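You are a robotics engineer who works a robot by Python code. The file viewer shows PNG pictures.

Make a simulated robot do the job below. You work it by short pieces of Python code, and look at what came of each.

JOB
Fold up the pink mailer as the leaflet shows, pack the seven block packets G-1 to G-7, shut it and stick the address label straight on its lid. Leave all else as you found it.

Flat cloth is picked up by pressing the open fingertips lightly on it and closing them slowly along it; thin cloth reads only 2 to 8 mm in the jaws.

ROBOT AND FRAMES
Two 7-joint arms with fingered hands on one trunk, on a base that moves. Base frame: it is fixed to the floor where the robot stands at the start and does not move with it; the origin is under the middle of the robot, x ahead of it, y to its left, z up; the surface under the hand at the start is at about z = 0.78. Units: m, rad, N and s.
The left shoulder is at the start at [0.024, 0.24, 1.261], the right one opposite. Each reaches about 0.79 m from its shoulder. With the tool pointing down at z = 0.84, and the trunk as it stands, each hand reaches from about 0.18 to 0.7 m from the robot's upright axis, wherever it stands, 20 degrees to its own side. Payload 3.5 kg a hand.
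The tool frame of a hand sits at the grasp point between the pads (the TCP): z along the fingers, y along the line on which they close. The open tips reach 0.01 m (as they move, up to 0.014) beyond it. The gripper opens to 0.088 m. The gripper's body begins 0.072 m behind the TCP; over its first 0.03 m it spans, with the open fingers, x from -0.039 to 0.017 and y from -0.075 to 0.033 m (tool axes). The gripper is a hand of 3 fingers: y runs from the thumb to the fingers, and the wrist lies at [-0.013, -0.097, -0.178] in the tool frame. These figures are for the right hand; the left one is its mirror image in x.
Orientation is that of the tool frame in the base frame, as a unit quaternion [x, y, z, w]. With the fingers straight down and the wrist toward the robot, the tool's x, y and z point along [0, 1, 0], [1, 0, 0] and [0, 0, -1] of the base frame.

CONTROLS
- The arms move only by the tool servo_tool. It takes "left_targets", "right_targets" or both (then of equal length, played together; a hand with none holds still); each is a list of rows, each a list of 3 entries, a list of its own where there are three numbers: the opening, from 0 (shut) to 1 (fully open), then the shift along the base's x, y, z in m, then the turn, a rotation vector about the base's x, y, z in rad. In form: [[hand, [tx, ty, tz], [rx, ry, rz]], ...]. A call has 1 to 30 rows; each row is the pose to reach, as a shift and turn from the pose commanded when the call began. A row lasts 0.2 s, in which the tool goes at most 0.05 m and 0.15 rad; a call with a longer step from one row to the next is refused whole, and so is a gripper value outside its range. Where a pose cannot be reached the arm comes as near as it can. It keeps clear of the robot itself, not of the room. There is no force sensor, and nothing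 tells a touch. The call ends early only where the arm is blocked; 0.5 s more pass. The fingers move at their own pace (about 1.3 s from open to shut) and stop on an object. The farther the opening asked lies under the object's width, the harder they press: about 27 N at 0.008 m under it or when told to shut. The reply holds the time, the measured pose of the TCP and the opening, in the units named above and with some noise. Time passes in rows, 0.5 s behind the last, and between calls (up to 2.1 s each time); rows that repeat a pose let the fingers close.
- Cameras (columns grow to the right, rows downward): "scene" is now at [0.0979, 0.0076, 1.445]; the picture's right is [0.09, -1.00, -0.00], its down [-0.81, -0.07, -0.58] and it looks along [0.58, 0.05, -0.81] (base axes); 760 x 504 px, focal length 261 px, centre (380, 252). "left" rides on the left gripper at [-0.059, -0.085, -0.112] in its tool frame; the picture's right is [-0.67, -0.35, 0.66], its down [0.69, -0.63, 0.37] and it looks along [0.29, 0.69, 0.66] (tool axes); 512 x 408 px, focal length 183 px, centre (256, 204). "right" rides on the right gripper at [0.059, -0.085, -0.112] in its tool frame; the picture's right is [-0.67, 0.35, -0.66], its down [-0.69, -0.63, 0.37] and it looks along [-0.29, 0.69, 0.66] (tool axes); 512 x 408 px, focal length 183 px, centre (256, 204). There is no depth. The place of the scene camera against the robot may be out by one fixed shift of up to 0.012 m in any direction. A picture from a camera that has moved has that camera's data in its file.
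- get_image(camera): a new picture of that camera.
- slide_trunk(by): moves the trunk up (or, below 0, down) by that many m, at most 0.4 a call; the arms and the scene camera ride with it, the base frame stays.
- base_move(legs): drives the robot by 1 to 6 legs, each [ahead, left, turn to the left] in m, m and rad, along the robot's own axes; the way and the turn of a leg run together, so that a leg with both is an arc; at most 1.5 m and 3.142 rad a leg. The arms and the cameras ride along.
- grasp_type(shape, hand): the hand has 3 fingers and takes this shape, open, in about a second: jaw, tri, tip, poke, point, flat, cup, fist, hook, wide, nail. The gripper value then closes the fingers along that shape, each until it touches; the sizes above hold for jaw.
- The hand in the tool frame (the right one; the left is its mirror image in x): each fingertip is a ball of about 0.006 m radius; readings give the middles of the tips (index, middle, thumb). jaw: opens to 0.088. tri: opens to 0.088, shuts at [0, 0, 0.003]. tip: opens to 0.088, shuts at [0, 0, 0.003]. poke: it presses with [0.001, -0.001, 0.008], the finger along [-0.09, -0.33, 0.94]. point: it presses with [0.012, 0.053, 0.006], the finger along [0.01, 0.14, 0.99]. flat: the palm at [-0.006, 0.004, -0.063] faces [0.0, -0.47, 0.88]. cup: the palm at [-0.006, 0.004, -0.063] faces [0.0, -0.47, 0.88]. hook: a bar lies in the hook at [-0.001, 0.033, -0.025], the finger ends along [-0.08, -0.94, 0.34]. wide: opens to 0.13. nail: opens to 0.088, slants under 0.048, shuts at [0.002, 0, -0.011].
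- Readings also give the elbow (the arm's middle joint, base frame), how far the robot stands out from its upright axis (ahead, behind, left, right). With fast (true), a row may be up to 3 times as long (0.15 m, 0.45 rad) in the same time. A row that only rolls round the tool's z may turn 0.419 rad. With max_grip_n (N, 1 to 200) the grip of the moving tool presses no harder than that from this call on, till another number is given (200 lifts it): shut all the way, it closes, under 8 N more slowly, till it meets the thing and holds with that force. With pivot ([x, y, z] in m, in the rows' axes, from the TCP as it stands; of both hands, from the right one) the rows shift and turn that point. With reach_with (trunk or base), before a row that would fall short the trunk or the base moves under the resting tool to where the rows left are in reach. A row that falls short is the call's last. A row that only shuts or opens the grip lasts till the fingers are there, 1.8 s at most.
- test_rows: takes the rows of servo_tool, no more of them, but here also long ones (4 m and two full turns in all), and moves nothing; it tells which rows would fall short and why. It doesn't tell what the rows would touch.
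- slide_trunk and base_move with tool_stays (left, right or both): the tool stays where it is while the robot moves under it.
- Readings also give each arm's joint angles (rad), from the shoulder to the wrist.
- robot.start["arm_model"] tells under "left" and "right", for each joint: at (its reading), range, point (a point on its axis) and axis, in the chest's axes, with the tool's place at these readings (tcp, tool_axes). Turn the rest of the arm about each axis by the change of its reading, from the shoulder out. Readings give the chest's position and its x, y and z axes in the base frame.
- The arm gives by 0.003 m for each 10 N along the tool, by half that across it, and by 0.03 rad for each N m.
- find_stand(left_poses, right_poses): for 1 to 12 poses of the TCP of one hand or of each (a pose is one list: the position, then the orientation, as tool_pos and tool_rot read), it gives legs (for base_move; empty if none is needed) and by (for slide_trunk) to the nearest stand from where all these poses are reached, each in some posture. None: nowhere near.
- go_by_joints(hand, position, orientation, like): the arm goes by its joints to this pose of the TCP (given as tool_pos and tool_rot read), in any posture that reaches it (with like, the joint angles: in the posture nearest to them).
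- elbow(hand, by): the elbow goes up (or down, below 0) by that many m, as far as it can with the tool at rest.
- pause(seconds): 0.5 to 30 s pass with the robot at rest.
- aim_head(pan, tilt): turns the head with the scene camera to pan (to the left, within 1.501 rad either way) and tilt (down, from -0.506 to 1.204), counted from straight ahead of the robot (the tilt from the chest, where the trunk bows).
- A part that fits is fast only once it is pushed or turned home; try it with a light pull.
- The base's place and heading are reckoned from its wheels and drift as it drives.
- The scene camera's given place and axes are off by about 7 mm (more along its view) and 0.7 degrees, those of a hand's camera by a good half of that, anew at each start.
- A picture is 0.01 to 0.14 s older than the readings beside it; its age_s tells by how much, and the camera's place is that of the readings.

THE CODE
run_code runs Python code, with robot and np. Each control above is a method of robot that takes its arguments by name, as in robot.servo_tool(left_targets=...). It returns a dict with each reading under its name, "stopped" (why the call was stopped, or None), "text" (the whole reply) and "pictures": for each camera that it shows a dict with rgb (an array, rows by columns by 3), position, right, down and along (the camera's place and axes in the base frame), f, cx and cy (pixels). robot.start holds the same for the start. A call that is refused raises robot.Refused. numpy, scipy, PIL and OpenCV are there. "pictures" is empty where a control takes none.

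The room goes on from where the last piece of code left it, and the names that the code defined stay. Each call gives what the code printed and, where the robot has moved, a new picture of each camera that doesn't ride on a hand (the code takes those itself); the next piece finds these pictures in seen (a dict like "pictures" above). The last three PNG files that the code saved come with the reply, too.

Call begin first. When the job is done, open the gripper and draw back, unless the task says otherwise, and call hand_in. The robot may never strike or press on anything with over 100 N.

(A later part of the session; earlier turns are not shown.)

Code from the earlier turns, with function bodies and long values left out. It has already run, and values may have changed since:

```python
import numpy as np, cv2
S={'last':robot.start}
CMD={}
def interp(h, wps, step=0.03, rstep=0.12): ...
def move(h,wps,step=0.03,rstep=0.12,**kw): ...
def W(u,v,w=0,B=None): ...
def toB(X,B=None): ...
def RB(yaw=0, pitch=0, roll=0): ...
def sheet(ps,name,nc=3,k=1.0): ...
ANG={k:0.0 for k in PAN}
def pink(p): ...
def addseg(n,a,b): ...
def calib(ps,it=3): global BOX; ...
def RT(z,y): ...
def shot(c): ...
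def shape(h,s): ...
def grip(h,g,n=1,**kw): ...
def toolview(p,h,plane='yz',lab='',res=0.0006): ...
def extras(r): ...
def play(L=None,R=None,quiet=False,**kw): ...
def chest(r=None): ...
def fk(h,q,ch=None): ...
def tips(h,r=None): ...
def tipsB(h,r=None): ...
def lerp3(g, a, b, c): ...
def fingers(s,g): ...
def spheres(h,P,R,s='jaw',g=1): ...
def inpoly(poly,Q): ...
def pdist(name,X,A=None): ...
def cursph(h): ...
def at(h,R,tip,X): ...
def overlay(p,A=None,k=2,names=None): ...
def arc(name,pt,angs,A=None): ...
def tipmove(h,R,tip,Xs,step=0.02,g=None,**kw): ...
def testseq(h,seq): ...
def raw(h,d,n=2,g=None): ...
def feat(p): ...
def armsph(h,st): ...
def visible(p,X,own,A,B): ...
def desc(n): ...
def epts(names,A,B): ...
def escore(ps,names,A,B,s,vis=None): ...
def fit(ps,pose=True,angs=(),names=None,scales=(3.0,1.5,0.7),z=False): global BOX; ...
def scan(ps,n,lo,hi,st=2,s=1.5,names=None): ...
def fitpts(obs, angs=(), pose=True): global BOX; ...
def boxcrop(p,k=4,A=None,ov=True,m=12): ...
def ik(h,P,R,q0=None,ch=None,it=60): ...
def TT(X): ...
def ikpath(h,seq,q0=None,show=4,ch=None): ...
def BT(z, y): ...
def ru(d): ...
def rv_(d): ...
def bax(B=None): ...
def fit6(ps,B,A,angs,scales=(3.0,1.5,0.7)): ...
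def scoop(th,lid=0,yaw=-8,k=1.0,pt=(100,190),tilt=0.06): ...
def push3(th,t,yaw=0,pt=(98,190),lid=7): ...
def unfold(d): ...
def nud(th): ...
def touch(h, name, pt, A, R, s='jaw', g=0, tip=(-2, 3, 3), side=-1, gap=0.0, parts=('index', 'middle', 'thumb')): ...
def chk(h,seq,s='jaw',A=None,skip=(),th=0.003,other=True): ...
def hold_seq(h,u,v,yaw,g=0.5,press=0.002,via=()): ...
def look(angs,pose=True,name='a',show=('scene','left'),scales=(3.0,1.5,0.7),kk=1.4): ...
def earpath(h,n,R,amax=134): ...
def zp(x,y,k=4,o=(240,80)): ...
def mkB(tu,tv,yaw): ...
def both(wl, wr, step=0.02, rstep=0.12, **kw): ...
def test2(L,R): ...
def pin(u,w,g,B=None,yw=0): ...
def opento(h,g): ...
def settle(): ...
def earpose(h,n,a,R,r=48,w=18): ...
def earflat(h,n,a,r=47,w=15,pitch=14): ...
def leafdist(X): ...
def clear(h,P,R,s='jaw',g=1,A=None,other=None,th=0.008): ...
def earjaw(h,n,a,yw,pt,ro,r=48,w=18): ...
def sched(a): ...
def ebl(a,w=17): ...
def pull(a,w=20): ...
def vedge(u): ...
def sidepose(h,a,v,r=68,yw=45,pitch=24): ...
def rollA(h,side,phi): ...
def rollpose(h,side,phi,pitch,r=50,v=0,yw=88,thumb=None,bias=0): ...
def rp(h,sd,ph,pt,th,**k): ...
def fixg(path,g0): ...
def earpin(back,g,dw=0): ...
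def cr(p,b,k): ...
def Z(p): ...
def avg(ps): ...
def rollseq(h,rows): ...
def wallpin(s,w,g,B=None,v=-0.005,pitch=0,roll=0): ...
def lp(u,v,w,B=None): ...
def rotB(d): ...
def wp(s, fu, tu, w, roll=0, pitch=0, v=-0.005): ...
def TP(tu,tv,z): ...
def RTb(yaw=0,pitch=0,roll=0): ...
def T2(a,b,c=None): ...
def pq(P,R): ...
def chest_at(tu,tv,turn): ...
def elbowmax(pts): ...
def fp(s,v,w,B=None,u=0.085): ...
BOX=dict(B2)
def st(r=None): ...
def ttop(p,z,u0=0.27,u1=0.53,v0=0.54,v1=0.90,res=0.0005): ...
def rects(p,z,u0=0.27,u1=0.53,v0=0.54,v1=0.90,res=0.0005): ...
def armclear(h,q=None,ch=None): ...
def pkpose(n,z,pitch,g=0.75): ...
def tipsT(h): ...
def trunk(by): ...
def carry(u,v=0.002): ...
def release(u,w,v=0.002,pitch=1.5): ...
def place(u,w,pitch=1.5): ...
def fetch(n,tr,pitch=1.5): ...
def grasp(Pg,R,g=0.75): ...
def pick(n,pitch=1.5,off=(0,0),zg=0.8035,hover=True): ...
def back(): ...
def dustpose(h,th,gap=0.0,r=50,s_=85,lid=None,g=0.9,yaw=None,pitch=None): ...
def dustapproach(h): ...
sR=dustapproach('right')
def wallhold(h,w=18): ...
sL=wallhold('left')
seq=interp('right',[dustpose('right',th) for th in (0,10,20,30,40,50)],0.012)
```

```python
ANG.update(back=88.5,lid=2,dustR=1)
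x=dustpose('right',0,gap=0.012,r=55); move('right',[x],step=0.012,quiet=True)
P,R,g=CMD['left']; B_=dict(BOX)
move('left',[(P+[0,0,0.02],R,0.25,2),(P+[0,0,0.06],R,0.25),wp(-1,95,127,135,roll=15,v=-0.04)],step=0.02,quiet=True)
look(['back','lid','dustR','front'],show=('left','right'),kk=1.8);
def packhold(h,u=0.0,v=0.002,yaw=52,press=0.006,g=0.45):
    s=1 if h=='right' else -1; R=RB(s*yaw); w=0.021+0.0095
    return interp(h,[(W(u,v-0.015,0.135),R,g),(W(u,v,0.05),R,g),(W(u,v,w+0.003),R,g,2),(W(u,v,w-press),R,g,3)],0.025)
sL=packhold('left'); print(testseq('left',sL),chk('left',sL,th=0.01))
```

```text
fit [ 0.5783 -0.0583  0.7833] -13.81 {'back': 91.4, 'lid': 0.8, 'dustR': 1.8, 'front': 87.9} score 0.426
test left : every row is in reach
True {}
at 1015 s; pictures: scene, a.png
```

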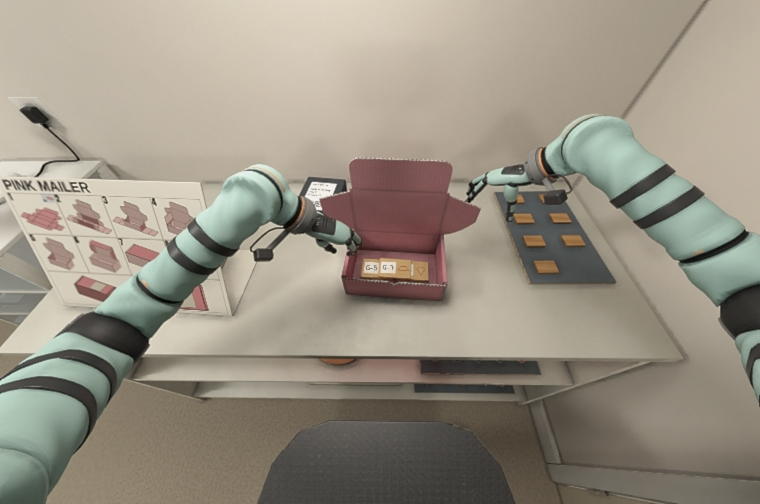

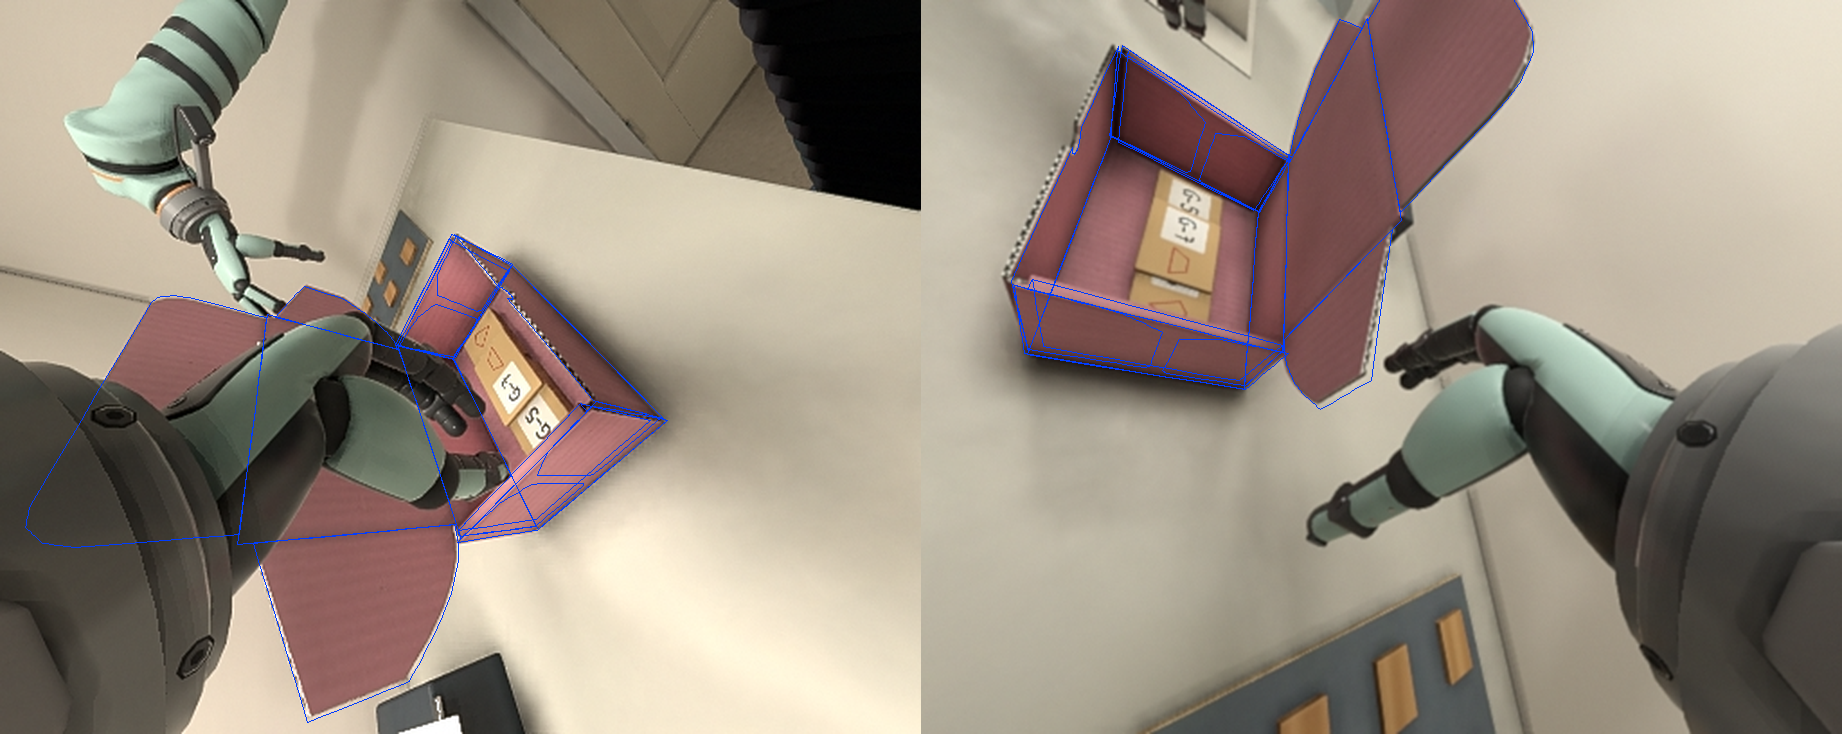

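```python
r=play(L=sL); print(tipsB('left'))
ANG.update(back=91.3,lid=1)
seq=interp('right',[dustpose('right',0,r=58,s_=72,gap=0.004,pitch=-4)]+[dustpose('right',th,r=58,s_=72,lid=1+th*0.3,pitch=-4+th*0.15) for th in (0,10,20,30)],0.010)
print(chk('right',seq[:2]))
play(R=seq,quiet=True); ANG.update(dustR=28,lid=9)
look(['back','lid','dustR'],show=('left','right'),kk=1.8); print(tipsB('right'))
```

```text
t=1017.8 stop=None
  l pos=[ 0.5812 -0.0597  0.8167] err(mm)=[ 1.  -0.9  8.9] rerr=[ 0.     0.    -0.001] w=0.0397
  r pos=[ 0.5988 -0.2655  0.9535] err(mm)=[-0.7 -0.7 -0. ] rerr=[ 0.001 -0.003  0.003] w=0.0788
[[ 24.3  15.7  30.1]
 [ 15.5  26.9  29.9]
 [-20.6 -13.3  31.3]]
{}
fit [ 0.5791 -0.0586  0.7833] -13.87 {'back': 92.0, 'lid': 9.9, 'dustR': 28.0} score 0.392
[[157.5  32.9 150.3]
 [164.8  44.  150.1]
 [237.2 -11.8 150.5]]
at 1020 s; pictures: scene, a.png
```

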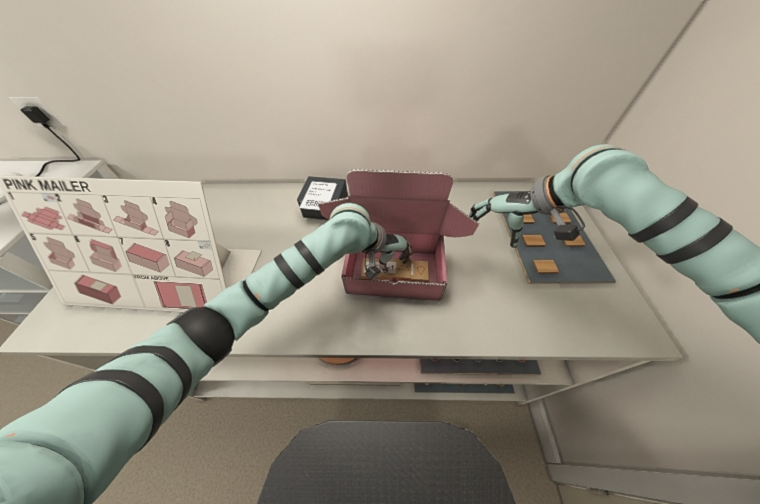

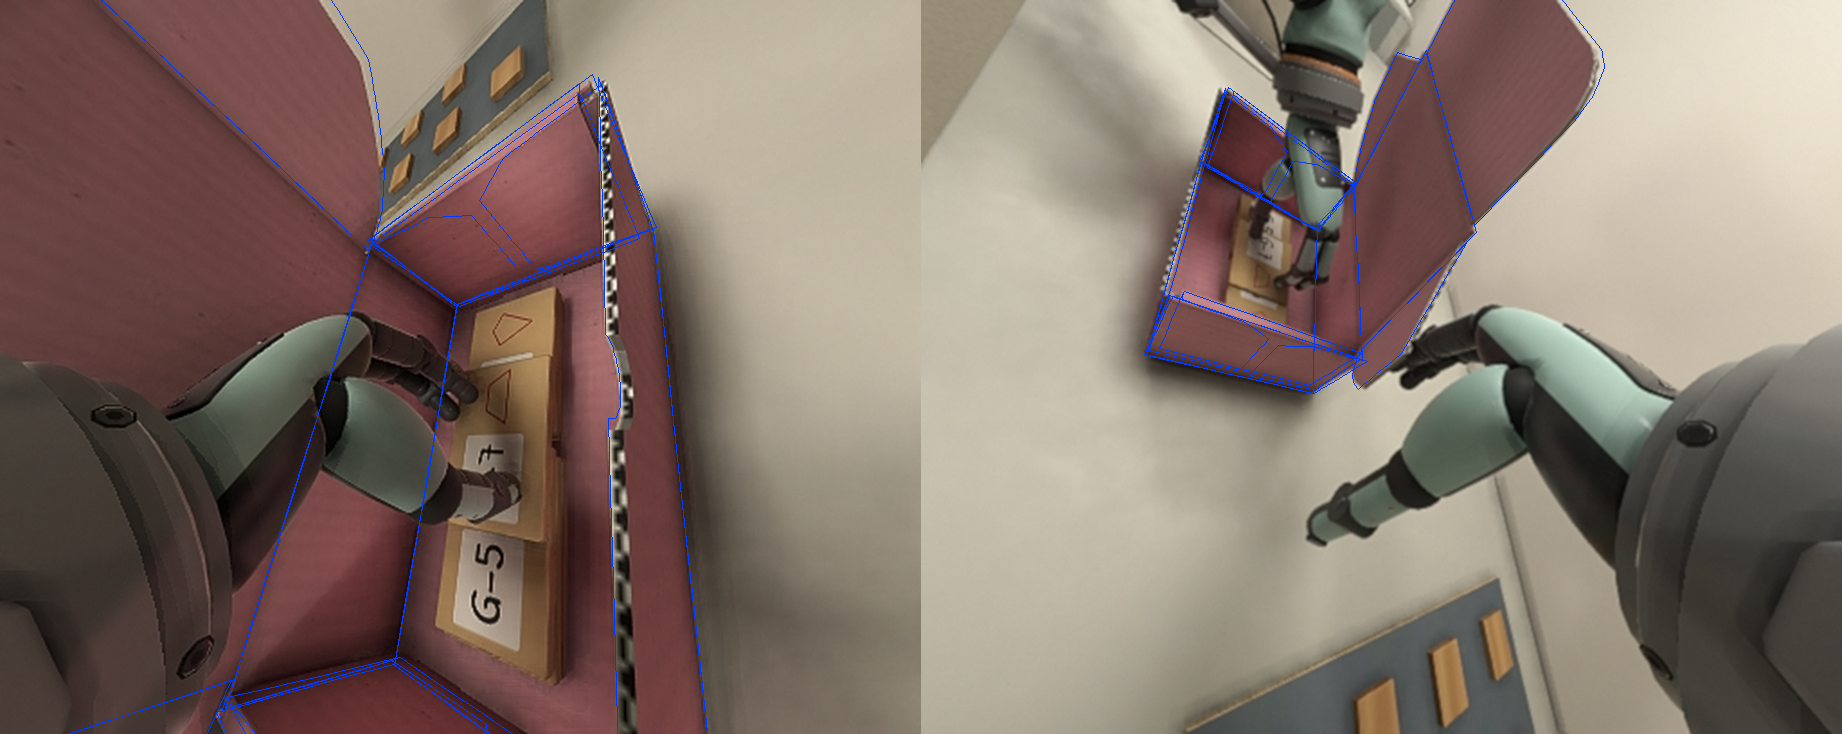

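```python
seq=interp('right',[dustpose('right',th,r=r_,s_=74,lid=l_,pitch=p_) for th,r_,l_,p_ in ((40,58,10,3),(50,57,9,7),(60,56,7,11),(68,55,5,14))],0.010)
play(R=seq,quiet=True); ANG.update(dustR=66,lid=6)
look(['back','lid','dustR'],show=('left','right'),kk=1.8); print(tipsB('right'))
```

```text
fit [ 0.5789 -0.0575  0.7833] -13.9 {'back': 90.3, 'lid': 7.7, 'dustR': 64.9} score 0.444
[[137.3   5.5 150.3]
 [141.1  19.1 150. ]
 [213.9 -32.1 129.3]]
at 1022 s; pictures: scene, a.png
```

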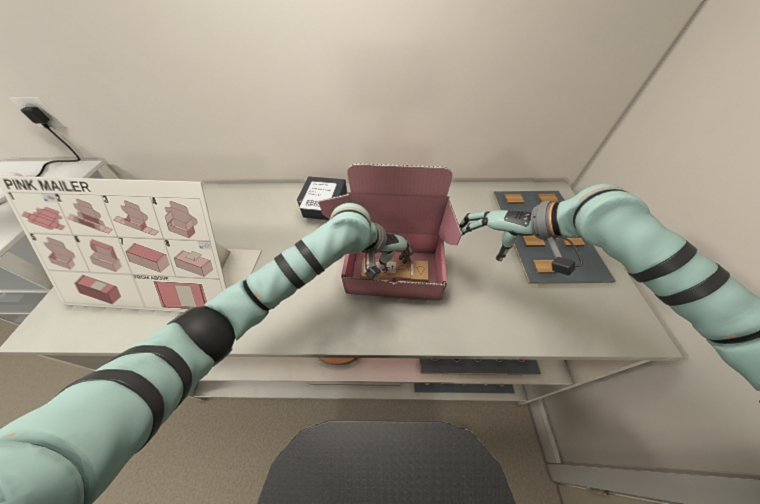

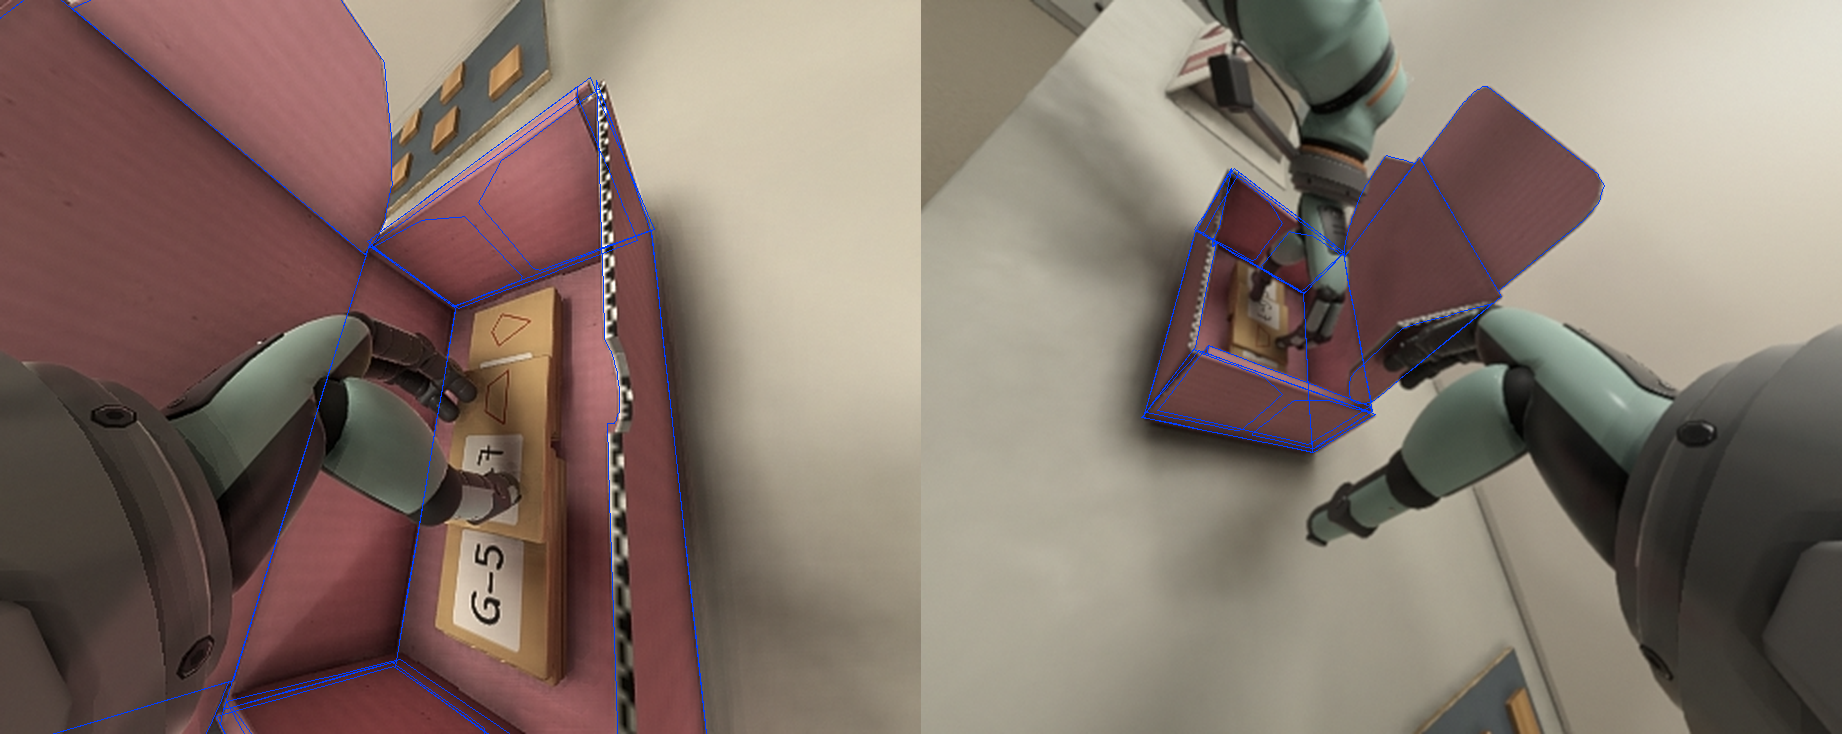

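```python
ANG.update(back=90.3)
seq=interp('right',[dustpose('right',th,r=r_,s_=76,lid=l_,pitch=p_) for th,r_,l_,p_ in ((76,54,5,17),(86,54,3,18),(96,54,2,18))],0.010)
play(R=seq,quiet=True); ANG.update(dustR=94,lid=3)
look(['back','lid','dustR'],name='b',show=('left','right'),kk=1.8)
seq=interp('right',[dustpose('right',th,r=54,s_=76,lid=2,pitch=18,gap=g_) for th,g_ in ((80,0),(65,0.0),(55,0.01))],0.012)
play(R=seq,quiet=True)
shots=[shot(c) for c in ('scene','left','right')]
for a0 in (58,68,78):
    ANG.update(dustR=a0); fit(shots,pose=False,angs=['dustR','lid'])
sheet([np.array(overlay(p,k=1.8)) for p in shots[1:]],'a',2)
```

```text
fit [ 0.5782 -0.0577  0.7833] -13.82 {'back': 88.8, 'lid': 5.2, 'dustR': 94.4} score 0.463
fit [ 0.5782 -0.0577  0.7833] -13.82 {'dustR': 60.1, 'lid': 3.4} score 0.451
fit [ 0.5782 -0.0577  0.7833] -13.82 {'dustR': 63.8, 'lid': 3.4} score 0.45
fit [ 0.5782 -0.0577  0.7833] -13.82 {'dustR': 45.7, 'lid': 3.4} score 0.44
at 1025 s; pictures: scene, b.png, a.png
```

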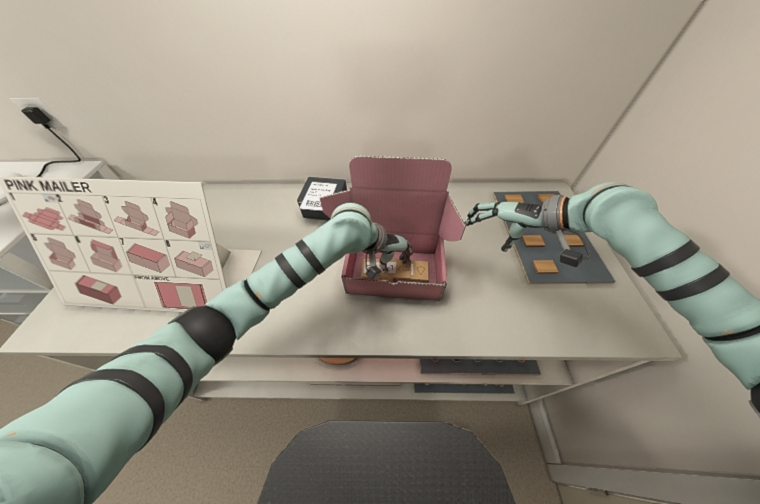

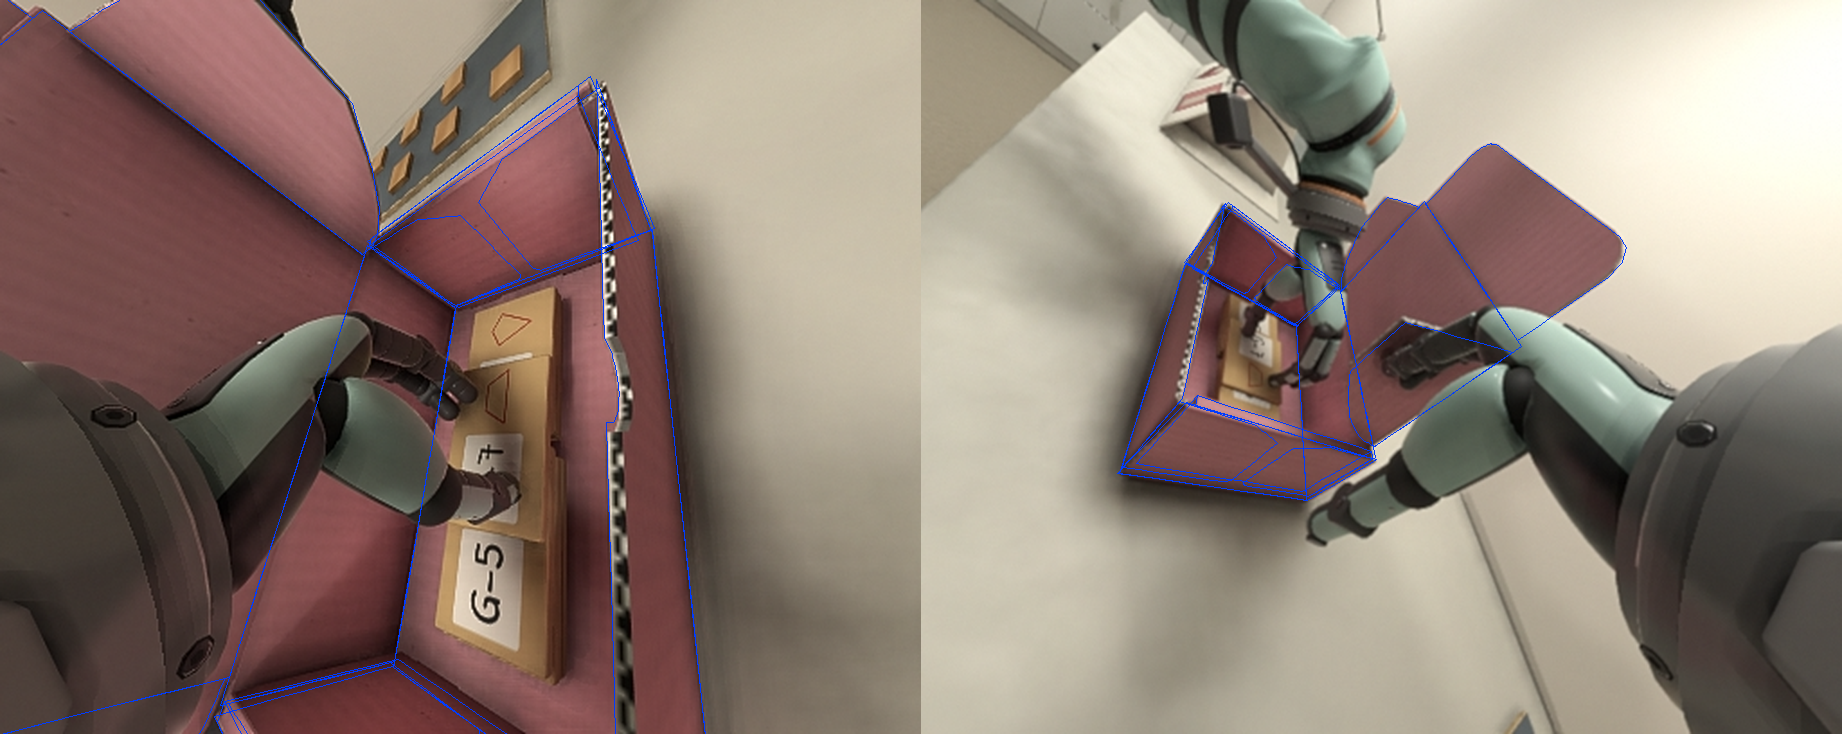

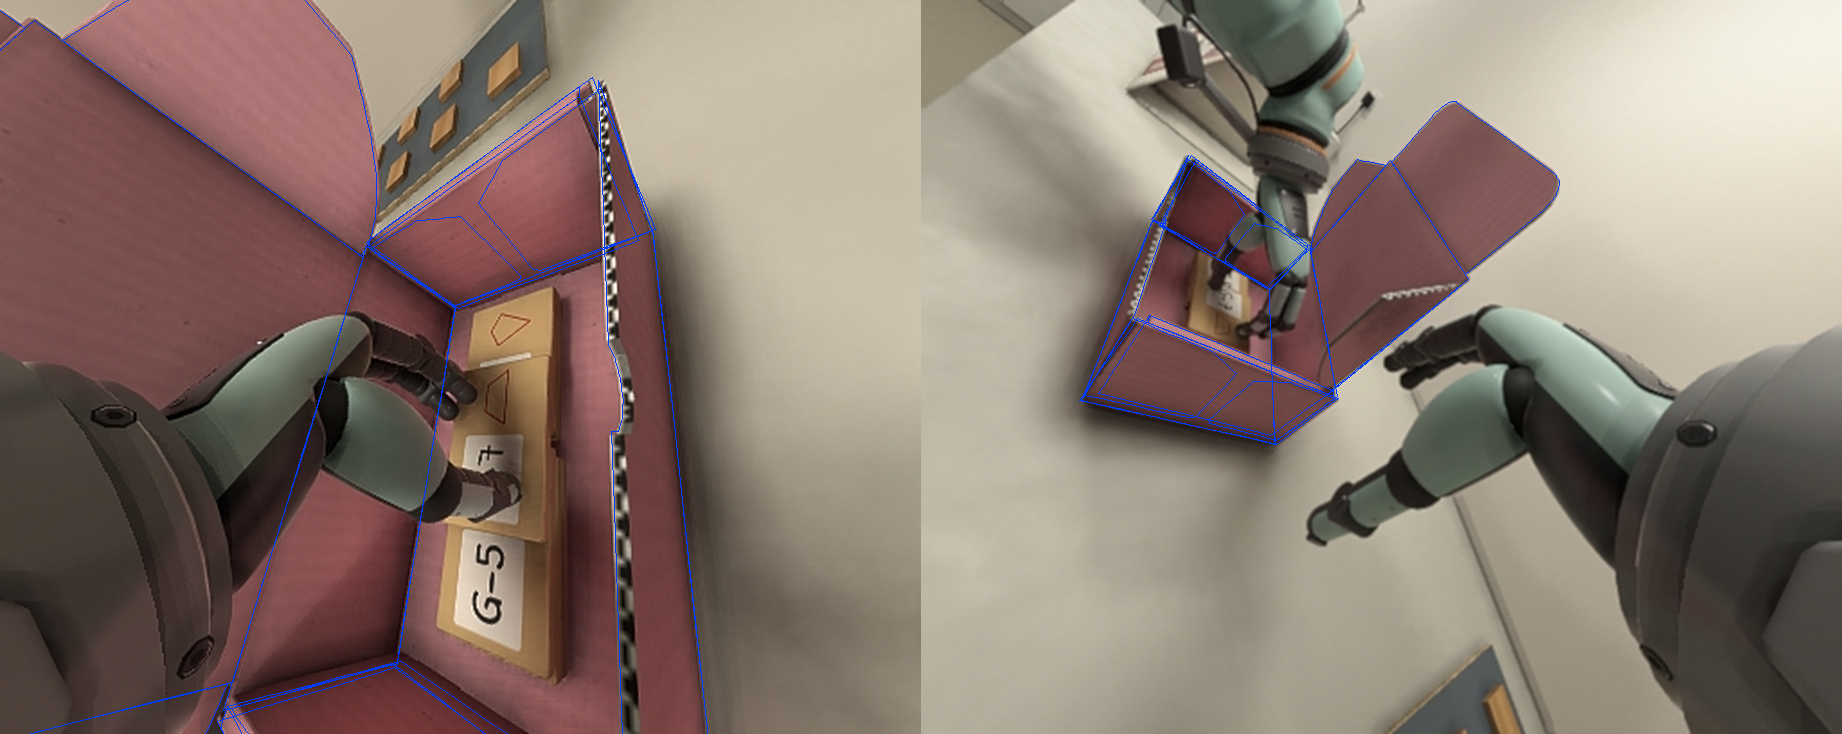

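```python
ANG.update(dustR=62,lid=3.4,back=88.8)
P,R,g=CMD['left']
sL=interp('left',[(W(0,0.002,0.036),R,g,2),(W(0,-0.013,0.135),R,g),(W(-0.15,-0.07,0.17),RB(-55),0.9)],0.025)
print(chk('left',sL,th=0.008)); play(L=sL,quiet=True)
P,R,g=CMD['right']
pre=interp('right',[(P+W(0.01,-0.07,0)-W(0,0,0),R,g),(W(0.09,-0.08,0.15),RB(52,5),0.45)],0.025)
print(chk('right',pre,th=0.008)); play(R=pre,quiet=True)
look(['back','lid','dustL'],name=None)
def packhold(h,u=0.0,v=0.0,yaw=52,press=0.006,g=0.42):
    s=1 if h=='right' else -1; R=RB(s*yaw); w=0.024+0.009
    return interp(h,[(W(u,v-0.02,0.135),R,g),(W(u,v,0.055),R,g),(W(u,v,w+0.003),R,g,2),(W(u,v,w-press),R,g,3)],0.025)
sR=packhold('right'); print(testseq('right',sR),chk('right',sR,th=0.01))
x=dustpose('left',0,gap=0.012,r=58,s_=72,pitch=-4); up=np.array([0,0,0.075])
sL=interp('left',[(x[0]+up+W(0,-0.07,0)-W(0,0,0),x[1],x[2]),(x[0]+up,x[1],x[2]),x],0.025)
print(testseq('left',sL),chk('left',sL,th=0.008),armclear('left',ik('left',*x[:2])[0]))
```

```text
{}
{}
fit [ 0.5782 -0.0586  0.7833] -14.01 {'back': 89.2, 'lid': 2.7, 'dustL': 0.3} score 0.462
test right : every row is in reach
True {}
test left : every row is in reach
True {} {'leaf': np.float64(0.052), 'table': np.float64(0.192), 'wall': np.float64(0.796)}
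at 1031 s; pictures: scene
```

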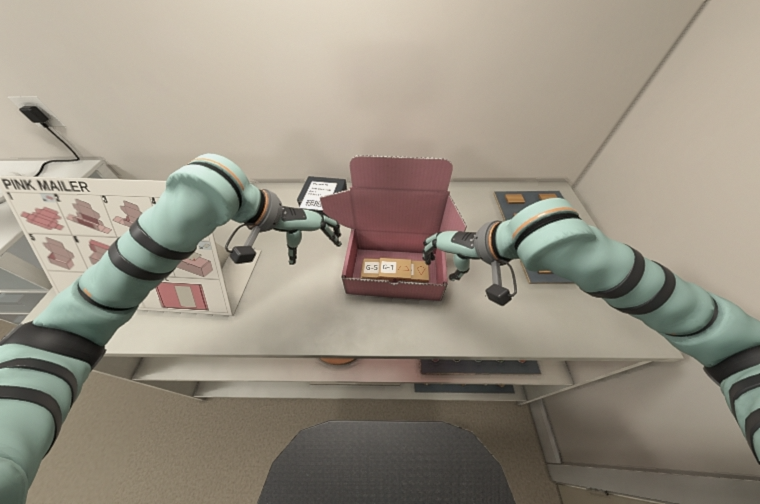

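```python
r=play(R=sR)
x=dustpose('left',0,gap=0.012,r=58,s_=72,pitch=-4,yaw=48)
sL=interp('left',[(x[0]+up+W(0,-0.07,0)-W(0,0,0),x[1],x[2]),(x[0]+up,x[1],x[2])],0.025); print(chk('left',sL,th=0.008))
play(L=sL,quiet=True); print(armclear('left'))
move('left',[x],step=0.025,quiet=True); print(armclear('left'))
seq=interp('left',[dustpose('left',0,r=58,s_=72,pitch=-4,yaw=48)],0.01); play(L=seq,quiet=True)
ANG.update(back=91.3,lid=1)
seq=interp('left',[dustpose('left',th,r=58,s_=72,lid=1+th*0.3,pitch=-4+th*0.15,yaw=48+th*0.15) for th in (10,20,30)]+[dustpose('left',th,r=r_,s_=74,lid=l_,pitch=p_,yaw=48+th*0.15) for th,r_,l_,p_ in ((40,58,10,3),(50,57,9,7),(60,56,7,11),(68,55,5,14))],0.010)
play(L=seq,quiet=True); ANG.update(dustL=65,lid=7.5,back=90.3); print(armclear('left'))
look(['back','lid','dustL'],show=('left','right'),kk=1.8); print(tipsB('left'))
```

```text
t=1034.5 stop=None
  l pos=[0.5455 0.1058 0.953 ] err(mm)=[-0.5  1.1 -0.3] rerr=[-0.002 -0.002  0.   ] w=0.0804
  r pos=[ 0.5803 -0.0591  0.8155] err(mm)=[ 2.1 -0.5  5.2] rerr=[-0.004 -0.007 -0.003] w=0.0379
{}
{'leaf': np.float64(0.102), 'table': np.float64(0.232), 'wall': np.float64(0.796)}
{'leaf': np.float64(0.059), 'table': np.float64(0.186), 'wall': np.float64(0.797)}
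{'leaf': np.float64(0.063), 'table': np.float64(0.136), 'wall': np.float64(0.799)}
fit [ 0.579  -0.0589  0.7833] -14.0 {'back': 90.9, 'lid': 9.8, 'dustL': 63.7} score 0.468
[[-135.2    5.7  149. ]
 [-142.    18.4  149.4]
 [-212.2  -36.5  127.6]]
at 1042 s; pictures: scene, a.png
```

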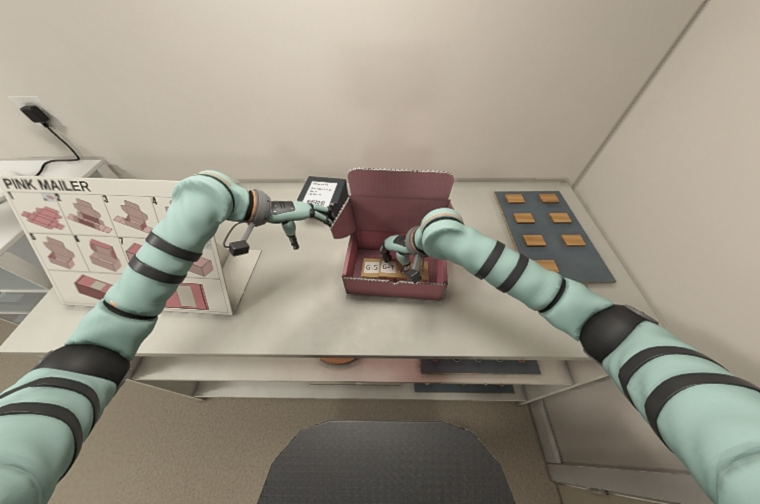

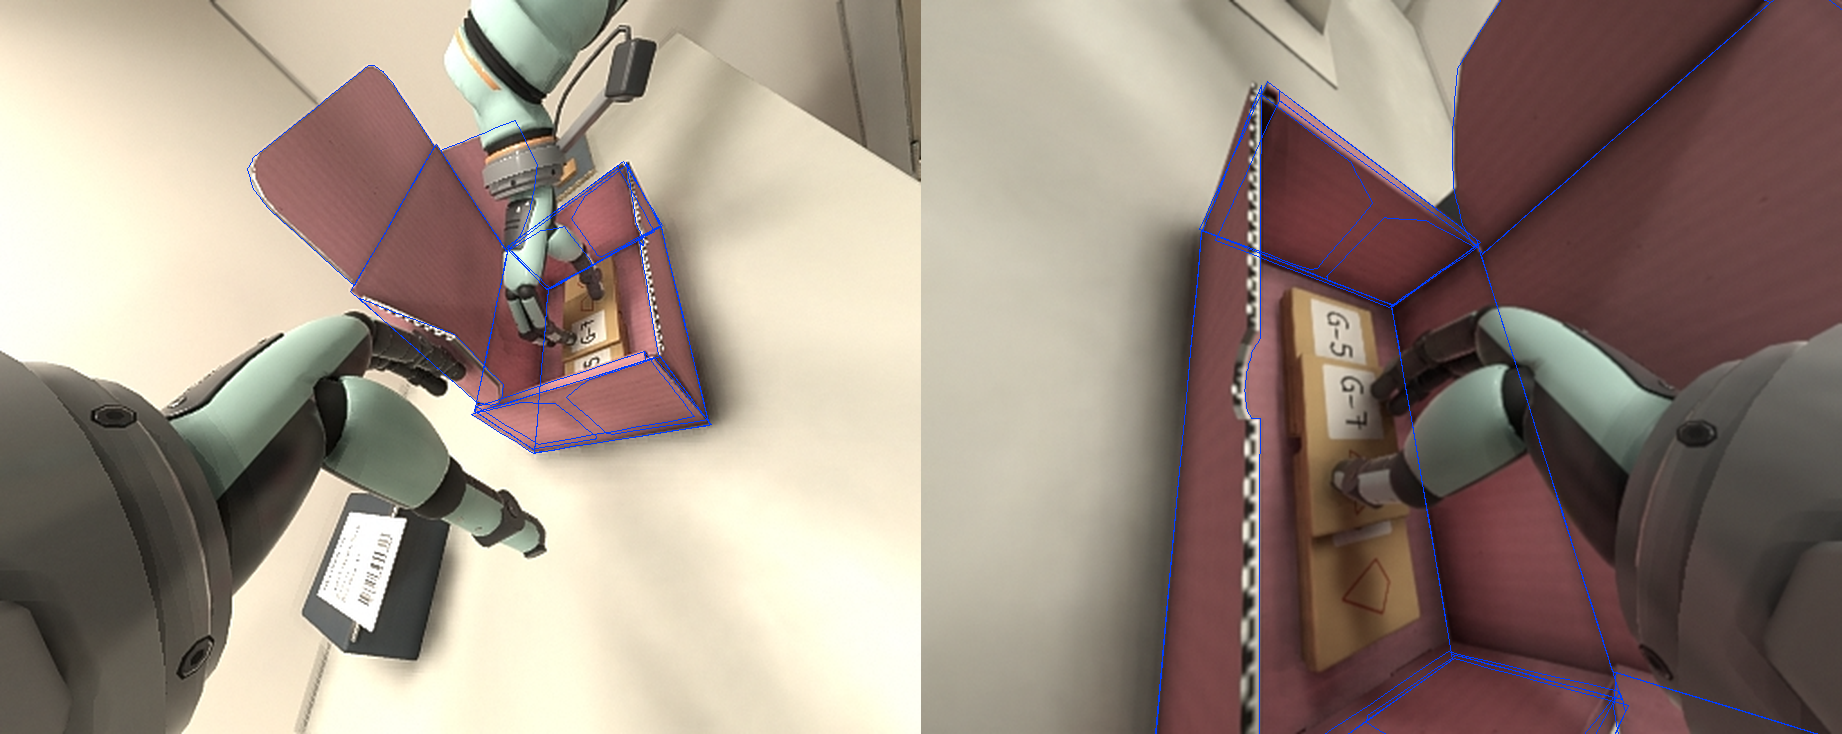

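```python
seq=interp('left',[dustpose('left',th,r=r_,s_=76,lid=l_,pitch=p_,yaw=60) for th,r_,l_,p_ in ((76,54,7,17),(86,54,5,18),(96,54,4,18))],0.010)
play(L=seq,quiet=True); ANG.update(dustL=94,lid=5,back=89.5)
look(['back','lid','dustL'],name='b',show=('left','right'),kk=1.8)
seq=interp('left',[dustpose('left',th,r=54,s_=76,lid=4,pitch=18,gap=g_,yaw=60) for th,g_ in ((80,0),(65,0.0),(55,0.01))],0.012)
play(L=seq,quiet=True); ANG.update(dustL=62,lid=3)
P,R,g=CMD['right']
sR=interp('right',[(W(0,0.0,0.038),R,g,2),(W(0,-0.02,0.135),R,g),(W(0.10,-0.09,0.16),RB(55,8),0.9),(W(0.19,-0.06,0.16),RB(60,15),0.9)],0.025)
print(chk('right',sR,th=0.008)); play(R=sR,quiet=True)
look(['back','lid','dustL','dustR','front'],show=('left','right'),kk=1.8);
```

```text
fit [ 0.5788 -0.0586  0.7833] -14.02 {'back': 90.5, 'lid': 4.4, 'dustL': 96.3} score 0.488
{}
fit [ 0.5792 -0.0574  0.7833] -13.97 {'back': 90.0, 'lid': 3.3, 'dustL': 60.5, 'dustR': 60.7, 'front': 88.4} score 0.469
at 1049 s; pictures: scene, b.png, a.png
```

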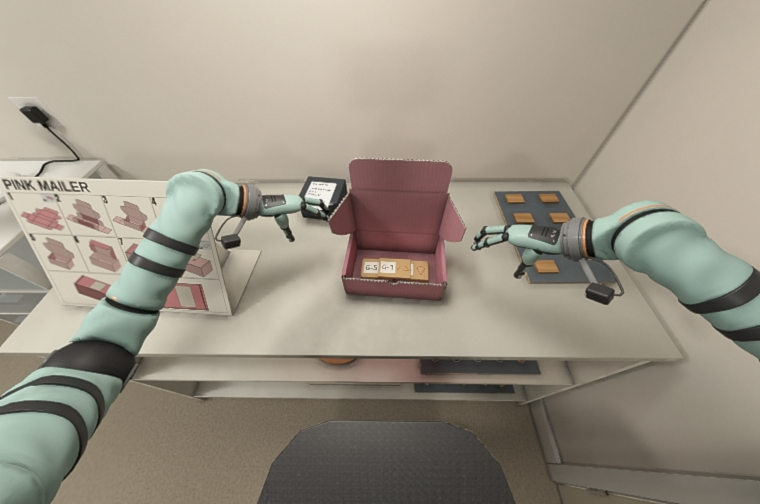

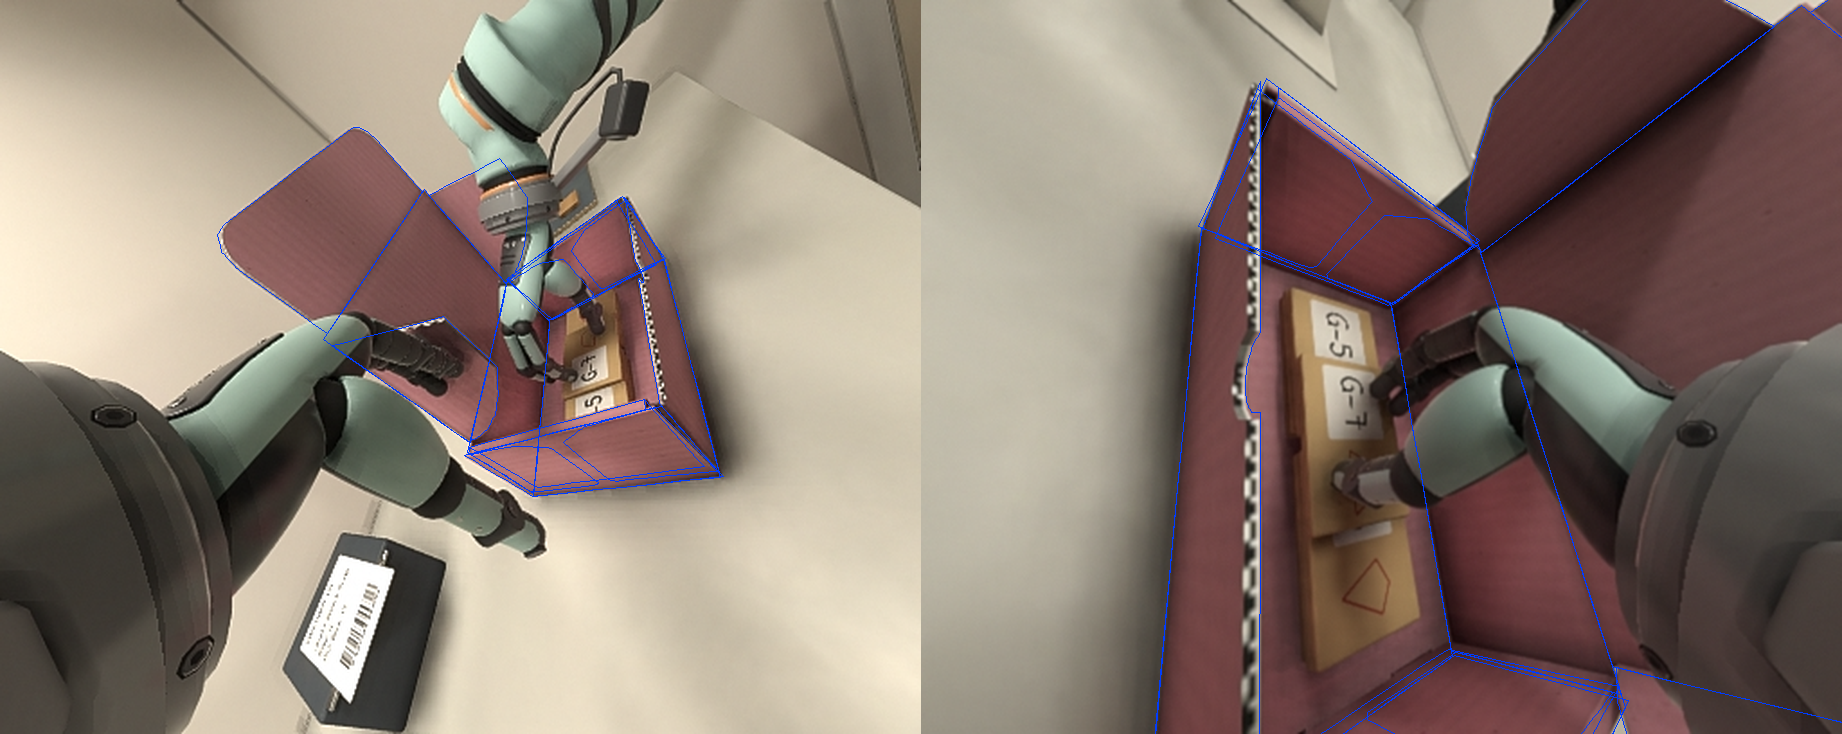

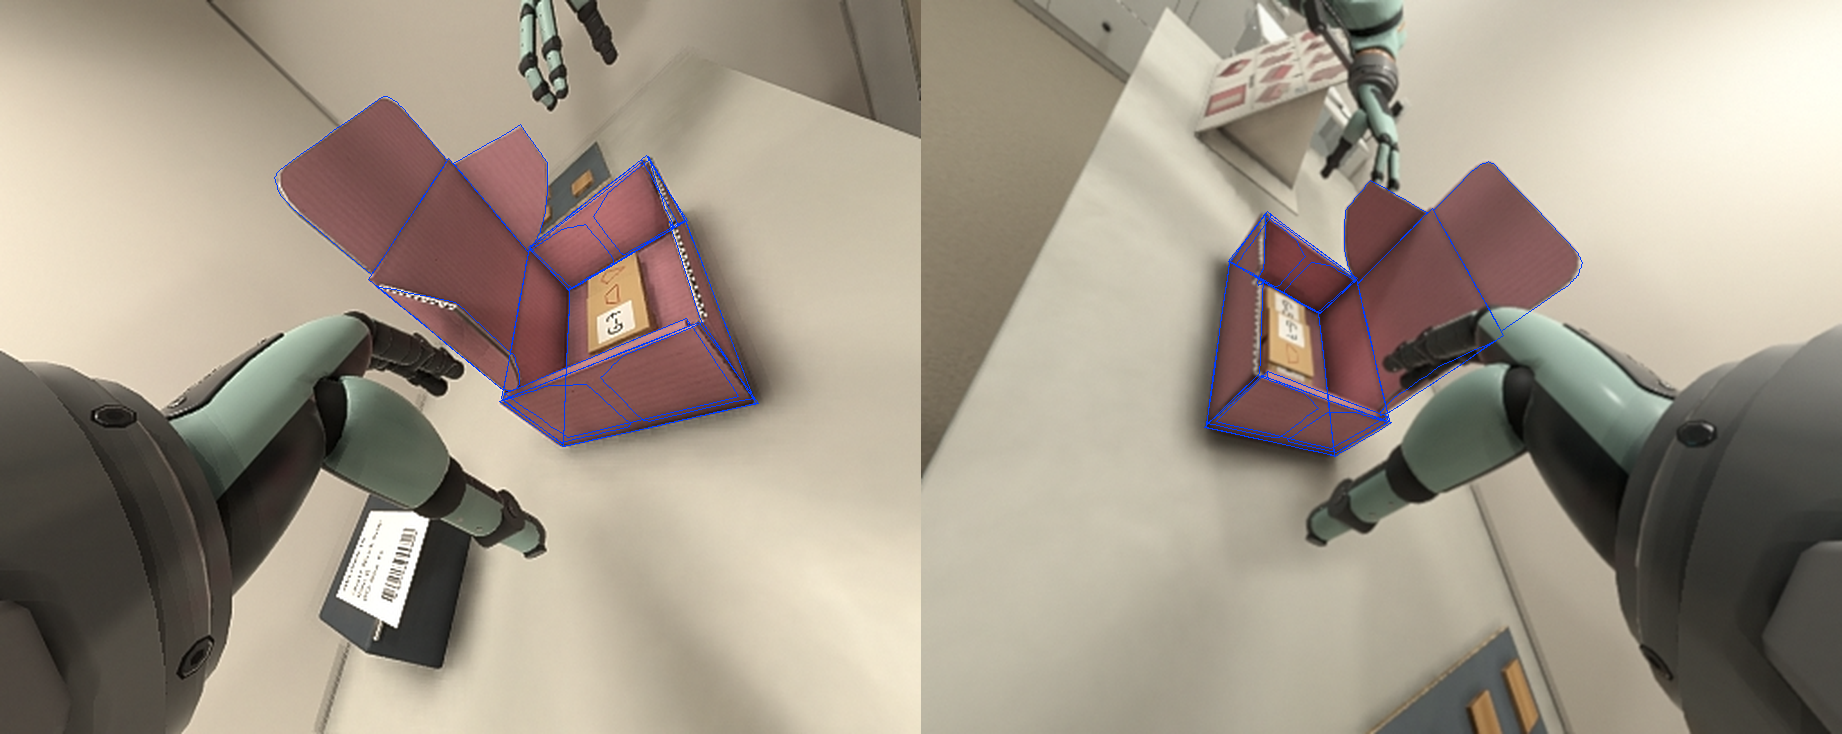

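```python
def dp(h,th,lid,gap=0.0,r=44,s_=92): return dustpose(h,th,r=r,s_=s_,lid=lid,pitch=20,yaw=60,gap=gap)
pre=[(60,3.3,0.012),(60,3.3,0.0),(72,3.3,0),(83,3.3,0),(93,3.3,0)]
wl=[dp('left',*x) for x in pre]; wr=[dp('right',*x) for x in pre]
L,R=both(wl,wr,0.012); print(test2(L,R),chk('left',L[:3],other=False),chk('right',R[:6],other=False))
for lid in (3.3,15,30,45,55):
    for h in ('left','right'):
        x=dp(h,93,lid); print(lid,h,toB(x[0]),clear(h,*x[:2],'jaw',x[2],dict(ANG,lid=lid,dustL=93,dustR=93),None,0.008),armclear(h,ik(h,*x[:2])[0]))
```

```text
test2: every row is in reach
True {} {'dustR:index_tip': (0, 3)}
3.3 left [-0.1492 -0.0036  0.1585] {'dustL:index': 7, 'dustL:index_tip': 0, 'dustL:middle': 4, 'dustL:middle_tip': 3} {'leaf': np.float64(0.066), 'table': np.float64(0.127), 'wall': np.float64(0.798)}
3.3 right [ 0.1492 -0.0036  0.1585] {'dustR:index': 7, 'dustR:index_tip': 0, 'dustR:middle': 4, 'dustR:middle_tip': 3} {'leaf': np.float64(0.601), 'table': np.float64(0.177), 'wall': np.float64(0.097)}
15 left [-0.1492 -0.0207  0.1466] {'dustL:index': 7, 'dustL:index_tip': 0, 'dustL:middle': 4, 'dustL:middle_tip': 3} {'leaf': np.float64(0.073), 'table': np.float64(0.126), 'wall': np.float64(0.798)}
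15 right [ 0.1492 -0.0207  0.1466] {'dustR:index': 7, 'dustR:index_tip': 0, 'dustR:middle': 4, 'dustR:middle_tip': 3} {'leaf': np.float64(0.603), 'table': np.float64(0.175), 'wall': np.float64(0.093)}
30 left [-0.1492 -0.0384  0.1267] {'dustL:index': 6, 'dustL:index_tip': 0, 'dustL:middle': 4, 'dustL:middle_tip': 2} {'leaf': np.float64(0.077), 'table': np.float64(0.124), 'wall': np.float64(0.798)}
30 right [ 0.1492 -0.0384  0.1267] {'dustR:index': 6, 'dustR:index_tip': 0, 'dustR:middle': 4, 'dustR:middle_tip': 2} {'leaf': np.float64(0.603), 'table': np.float64(0.168), 'wall': np.float64(0.093)}
45 left [-0.1493 -0.0504  0.1029] {'dustL:index': 6, 'dustL:index_tip': 0, 'dustL:middle': 4, 'dustL:middle_tip': 2} {'leaf': np.float64(0.075), 'table': np.float64(0.119), 'wall': np.float64(0.798)}
45 right [ 0.1493 -0.0504  0.1029] {'dustR:index': 6, 'dustR:index_tip': 0, 'dustR:middle': 4, 'dustR:middle_tip': 2} {'leaf': np.float64(0.603), 'table': np.float64(0.157), 'wall': np.float64(0.095)}
55 left [-0.1493 -0.0548  0.0856] {'spL:index_tip': 8, 'spL:middle_tip': 8, 'dustL:index': 6, 'dustL:index_tip': 0, 'dustL:middle': 4, 'dustL:middle_tip': 2} {'leaf': np.float64(0.071), 'table': np.float64(0.113), 'wall': np.float64(0.798)}
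55 right [ 0.1493 -0.0548  0.0856] {'spR:index_tip': 8, 'spR:middle_tip': 8, 'dustR:index': 6, 'dustR:index_tip': 0, 'dustR:middle': 4, 'dustR:middle_tip': 2} {'leaf': np.float64(0.602), 'table': np.float64(0.146), 'wall': np.float64(0.099)}
at 1049 s; pictures: scene
```

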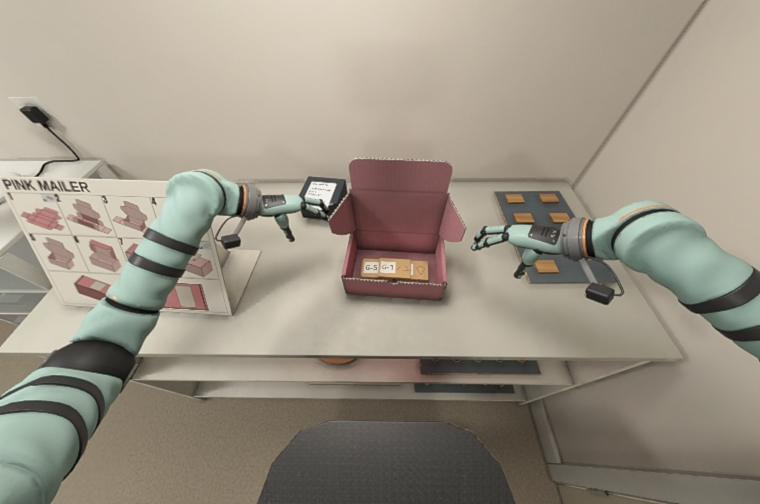

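```python
x=dp('right',60,3.3,0.012)
sR=interp('right',[(W(0.215,-0.04,0.16),x[1],x[2]),(x[0]+W(0.015,0,0)-W(0,0,0),x[1],x[2]),x],0.015); print(chk('right',sR,th=0.008))
play(R=sR,quiet=True)
wl=[dp('left',*x) for x in pre]; wr=[dp('right',*x) for x in pre]
L,R=both(wl,wr,0.010); play(L=L,R=R); ANG.update(dustL=93,dustR=93,lid=4)
look(['back','lid','dustL','dustR'],show=('left','right'),kk=1.8); print(tipsB('left'),tipsB('right'))
```

```text
{}
t=1053.2 stop=None
  l pos=[0.6131 0.0873 0.9402] err(mm)=[ 1.4 -0.9 -1.6] rerr=[-0.    -0.001  0.004] w=0.0801
  r pos=[ 0.5414 -0.2025  0.9419] err(mm)=[ 1.7 -1.2  0.1] rerr=[0.    0.002 0.002] w=0.0792
fit [ 0.5757 -0.0569  0.7833] -13.75 {'back': 89.6, 'lid': 5.2, 'dustL': 90.1, 'dustR': 93.9} score 0.47
[[-110.7   18.7  166.5]
 [-116.    31.6  169.2]
 [-185.4  -19.6  138. ]] [[110.5  17.7 170.8]
 [116.9  32.5 170.2]
 [186.4 -20.2 140.1]]
at 1053 s; pictures: scene, a.png
```

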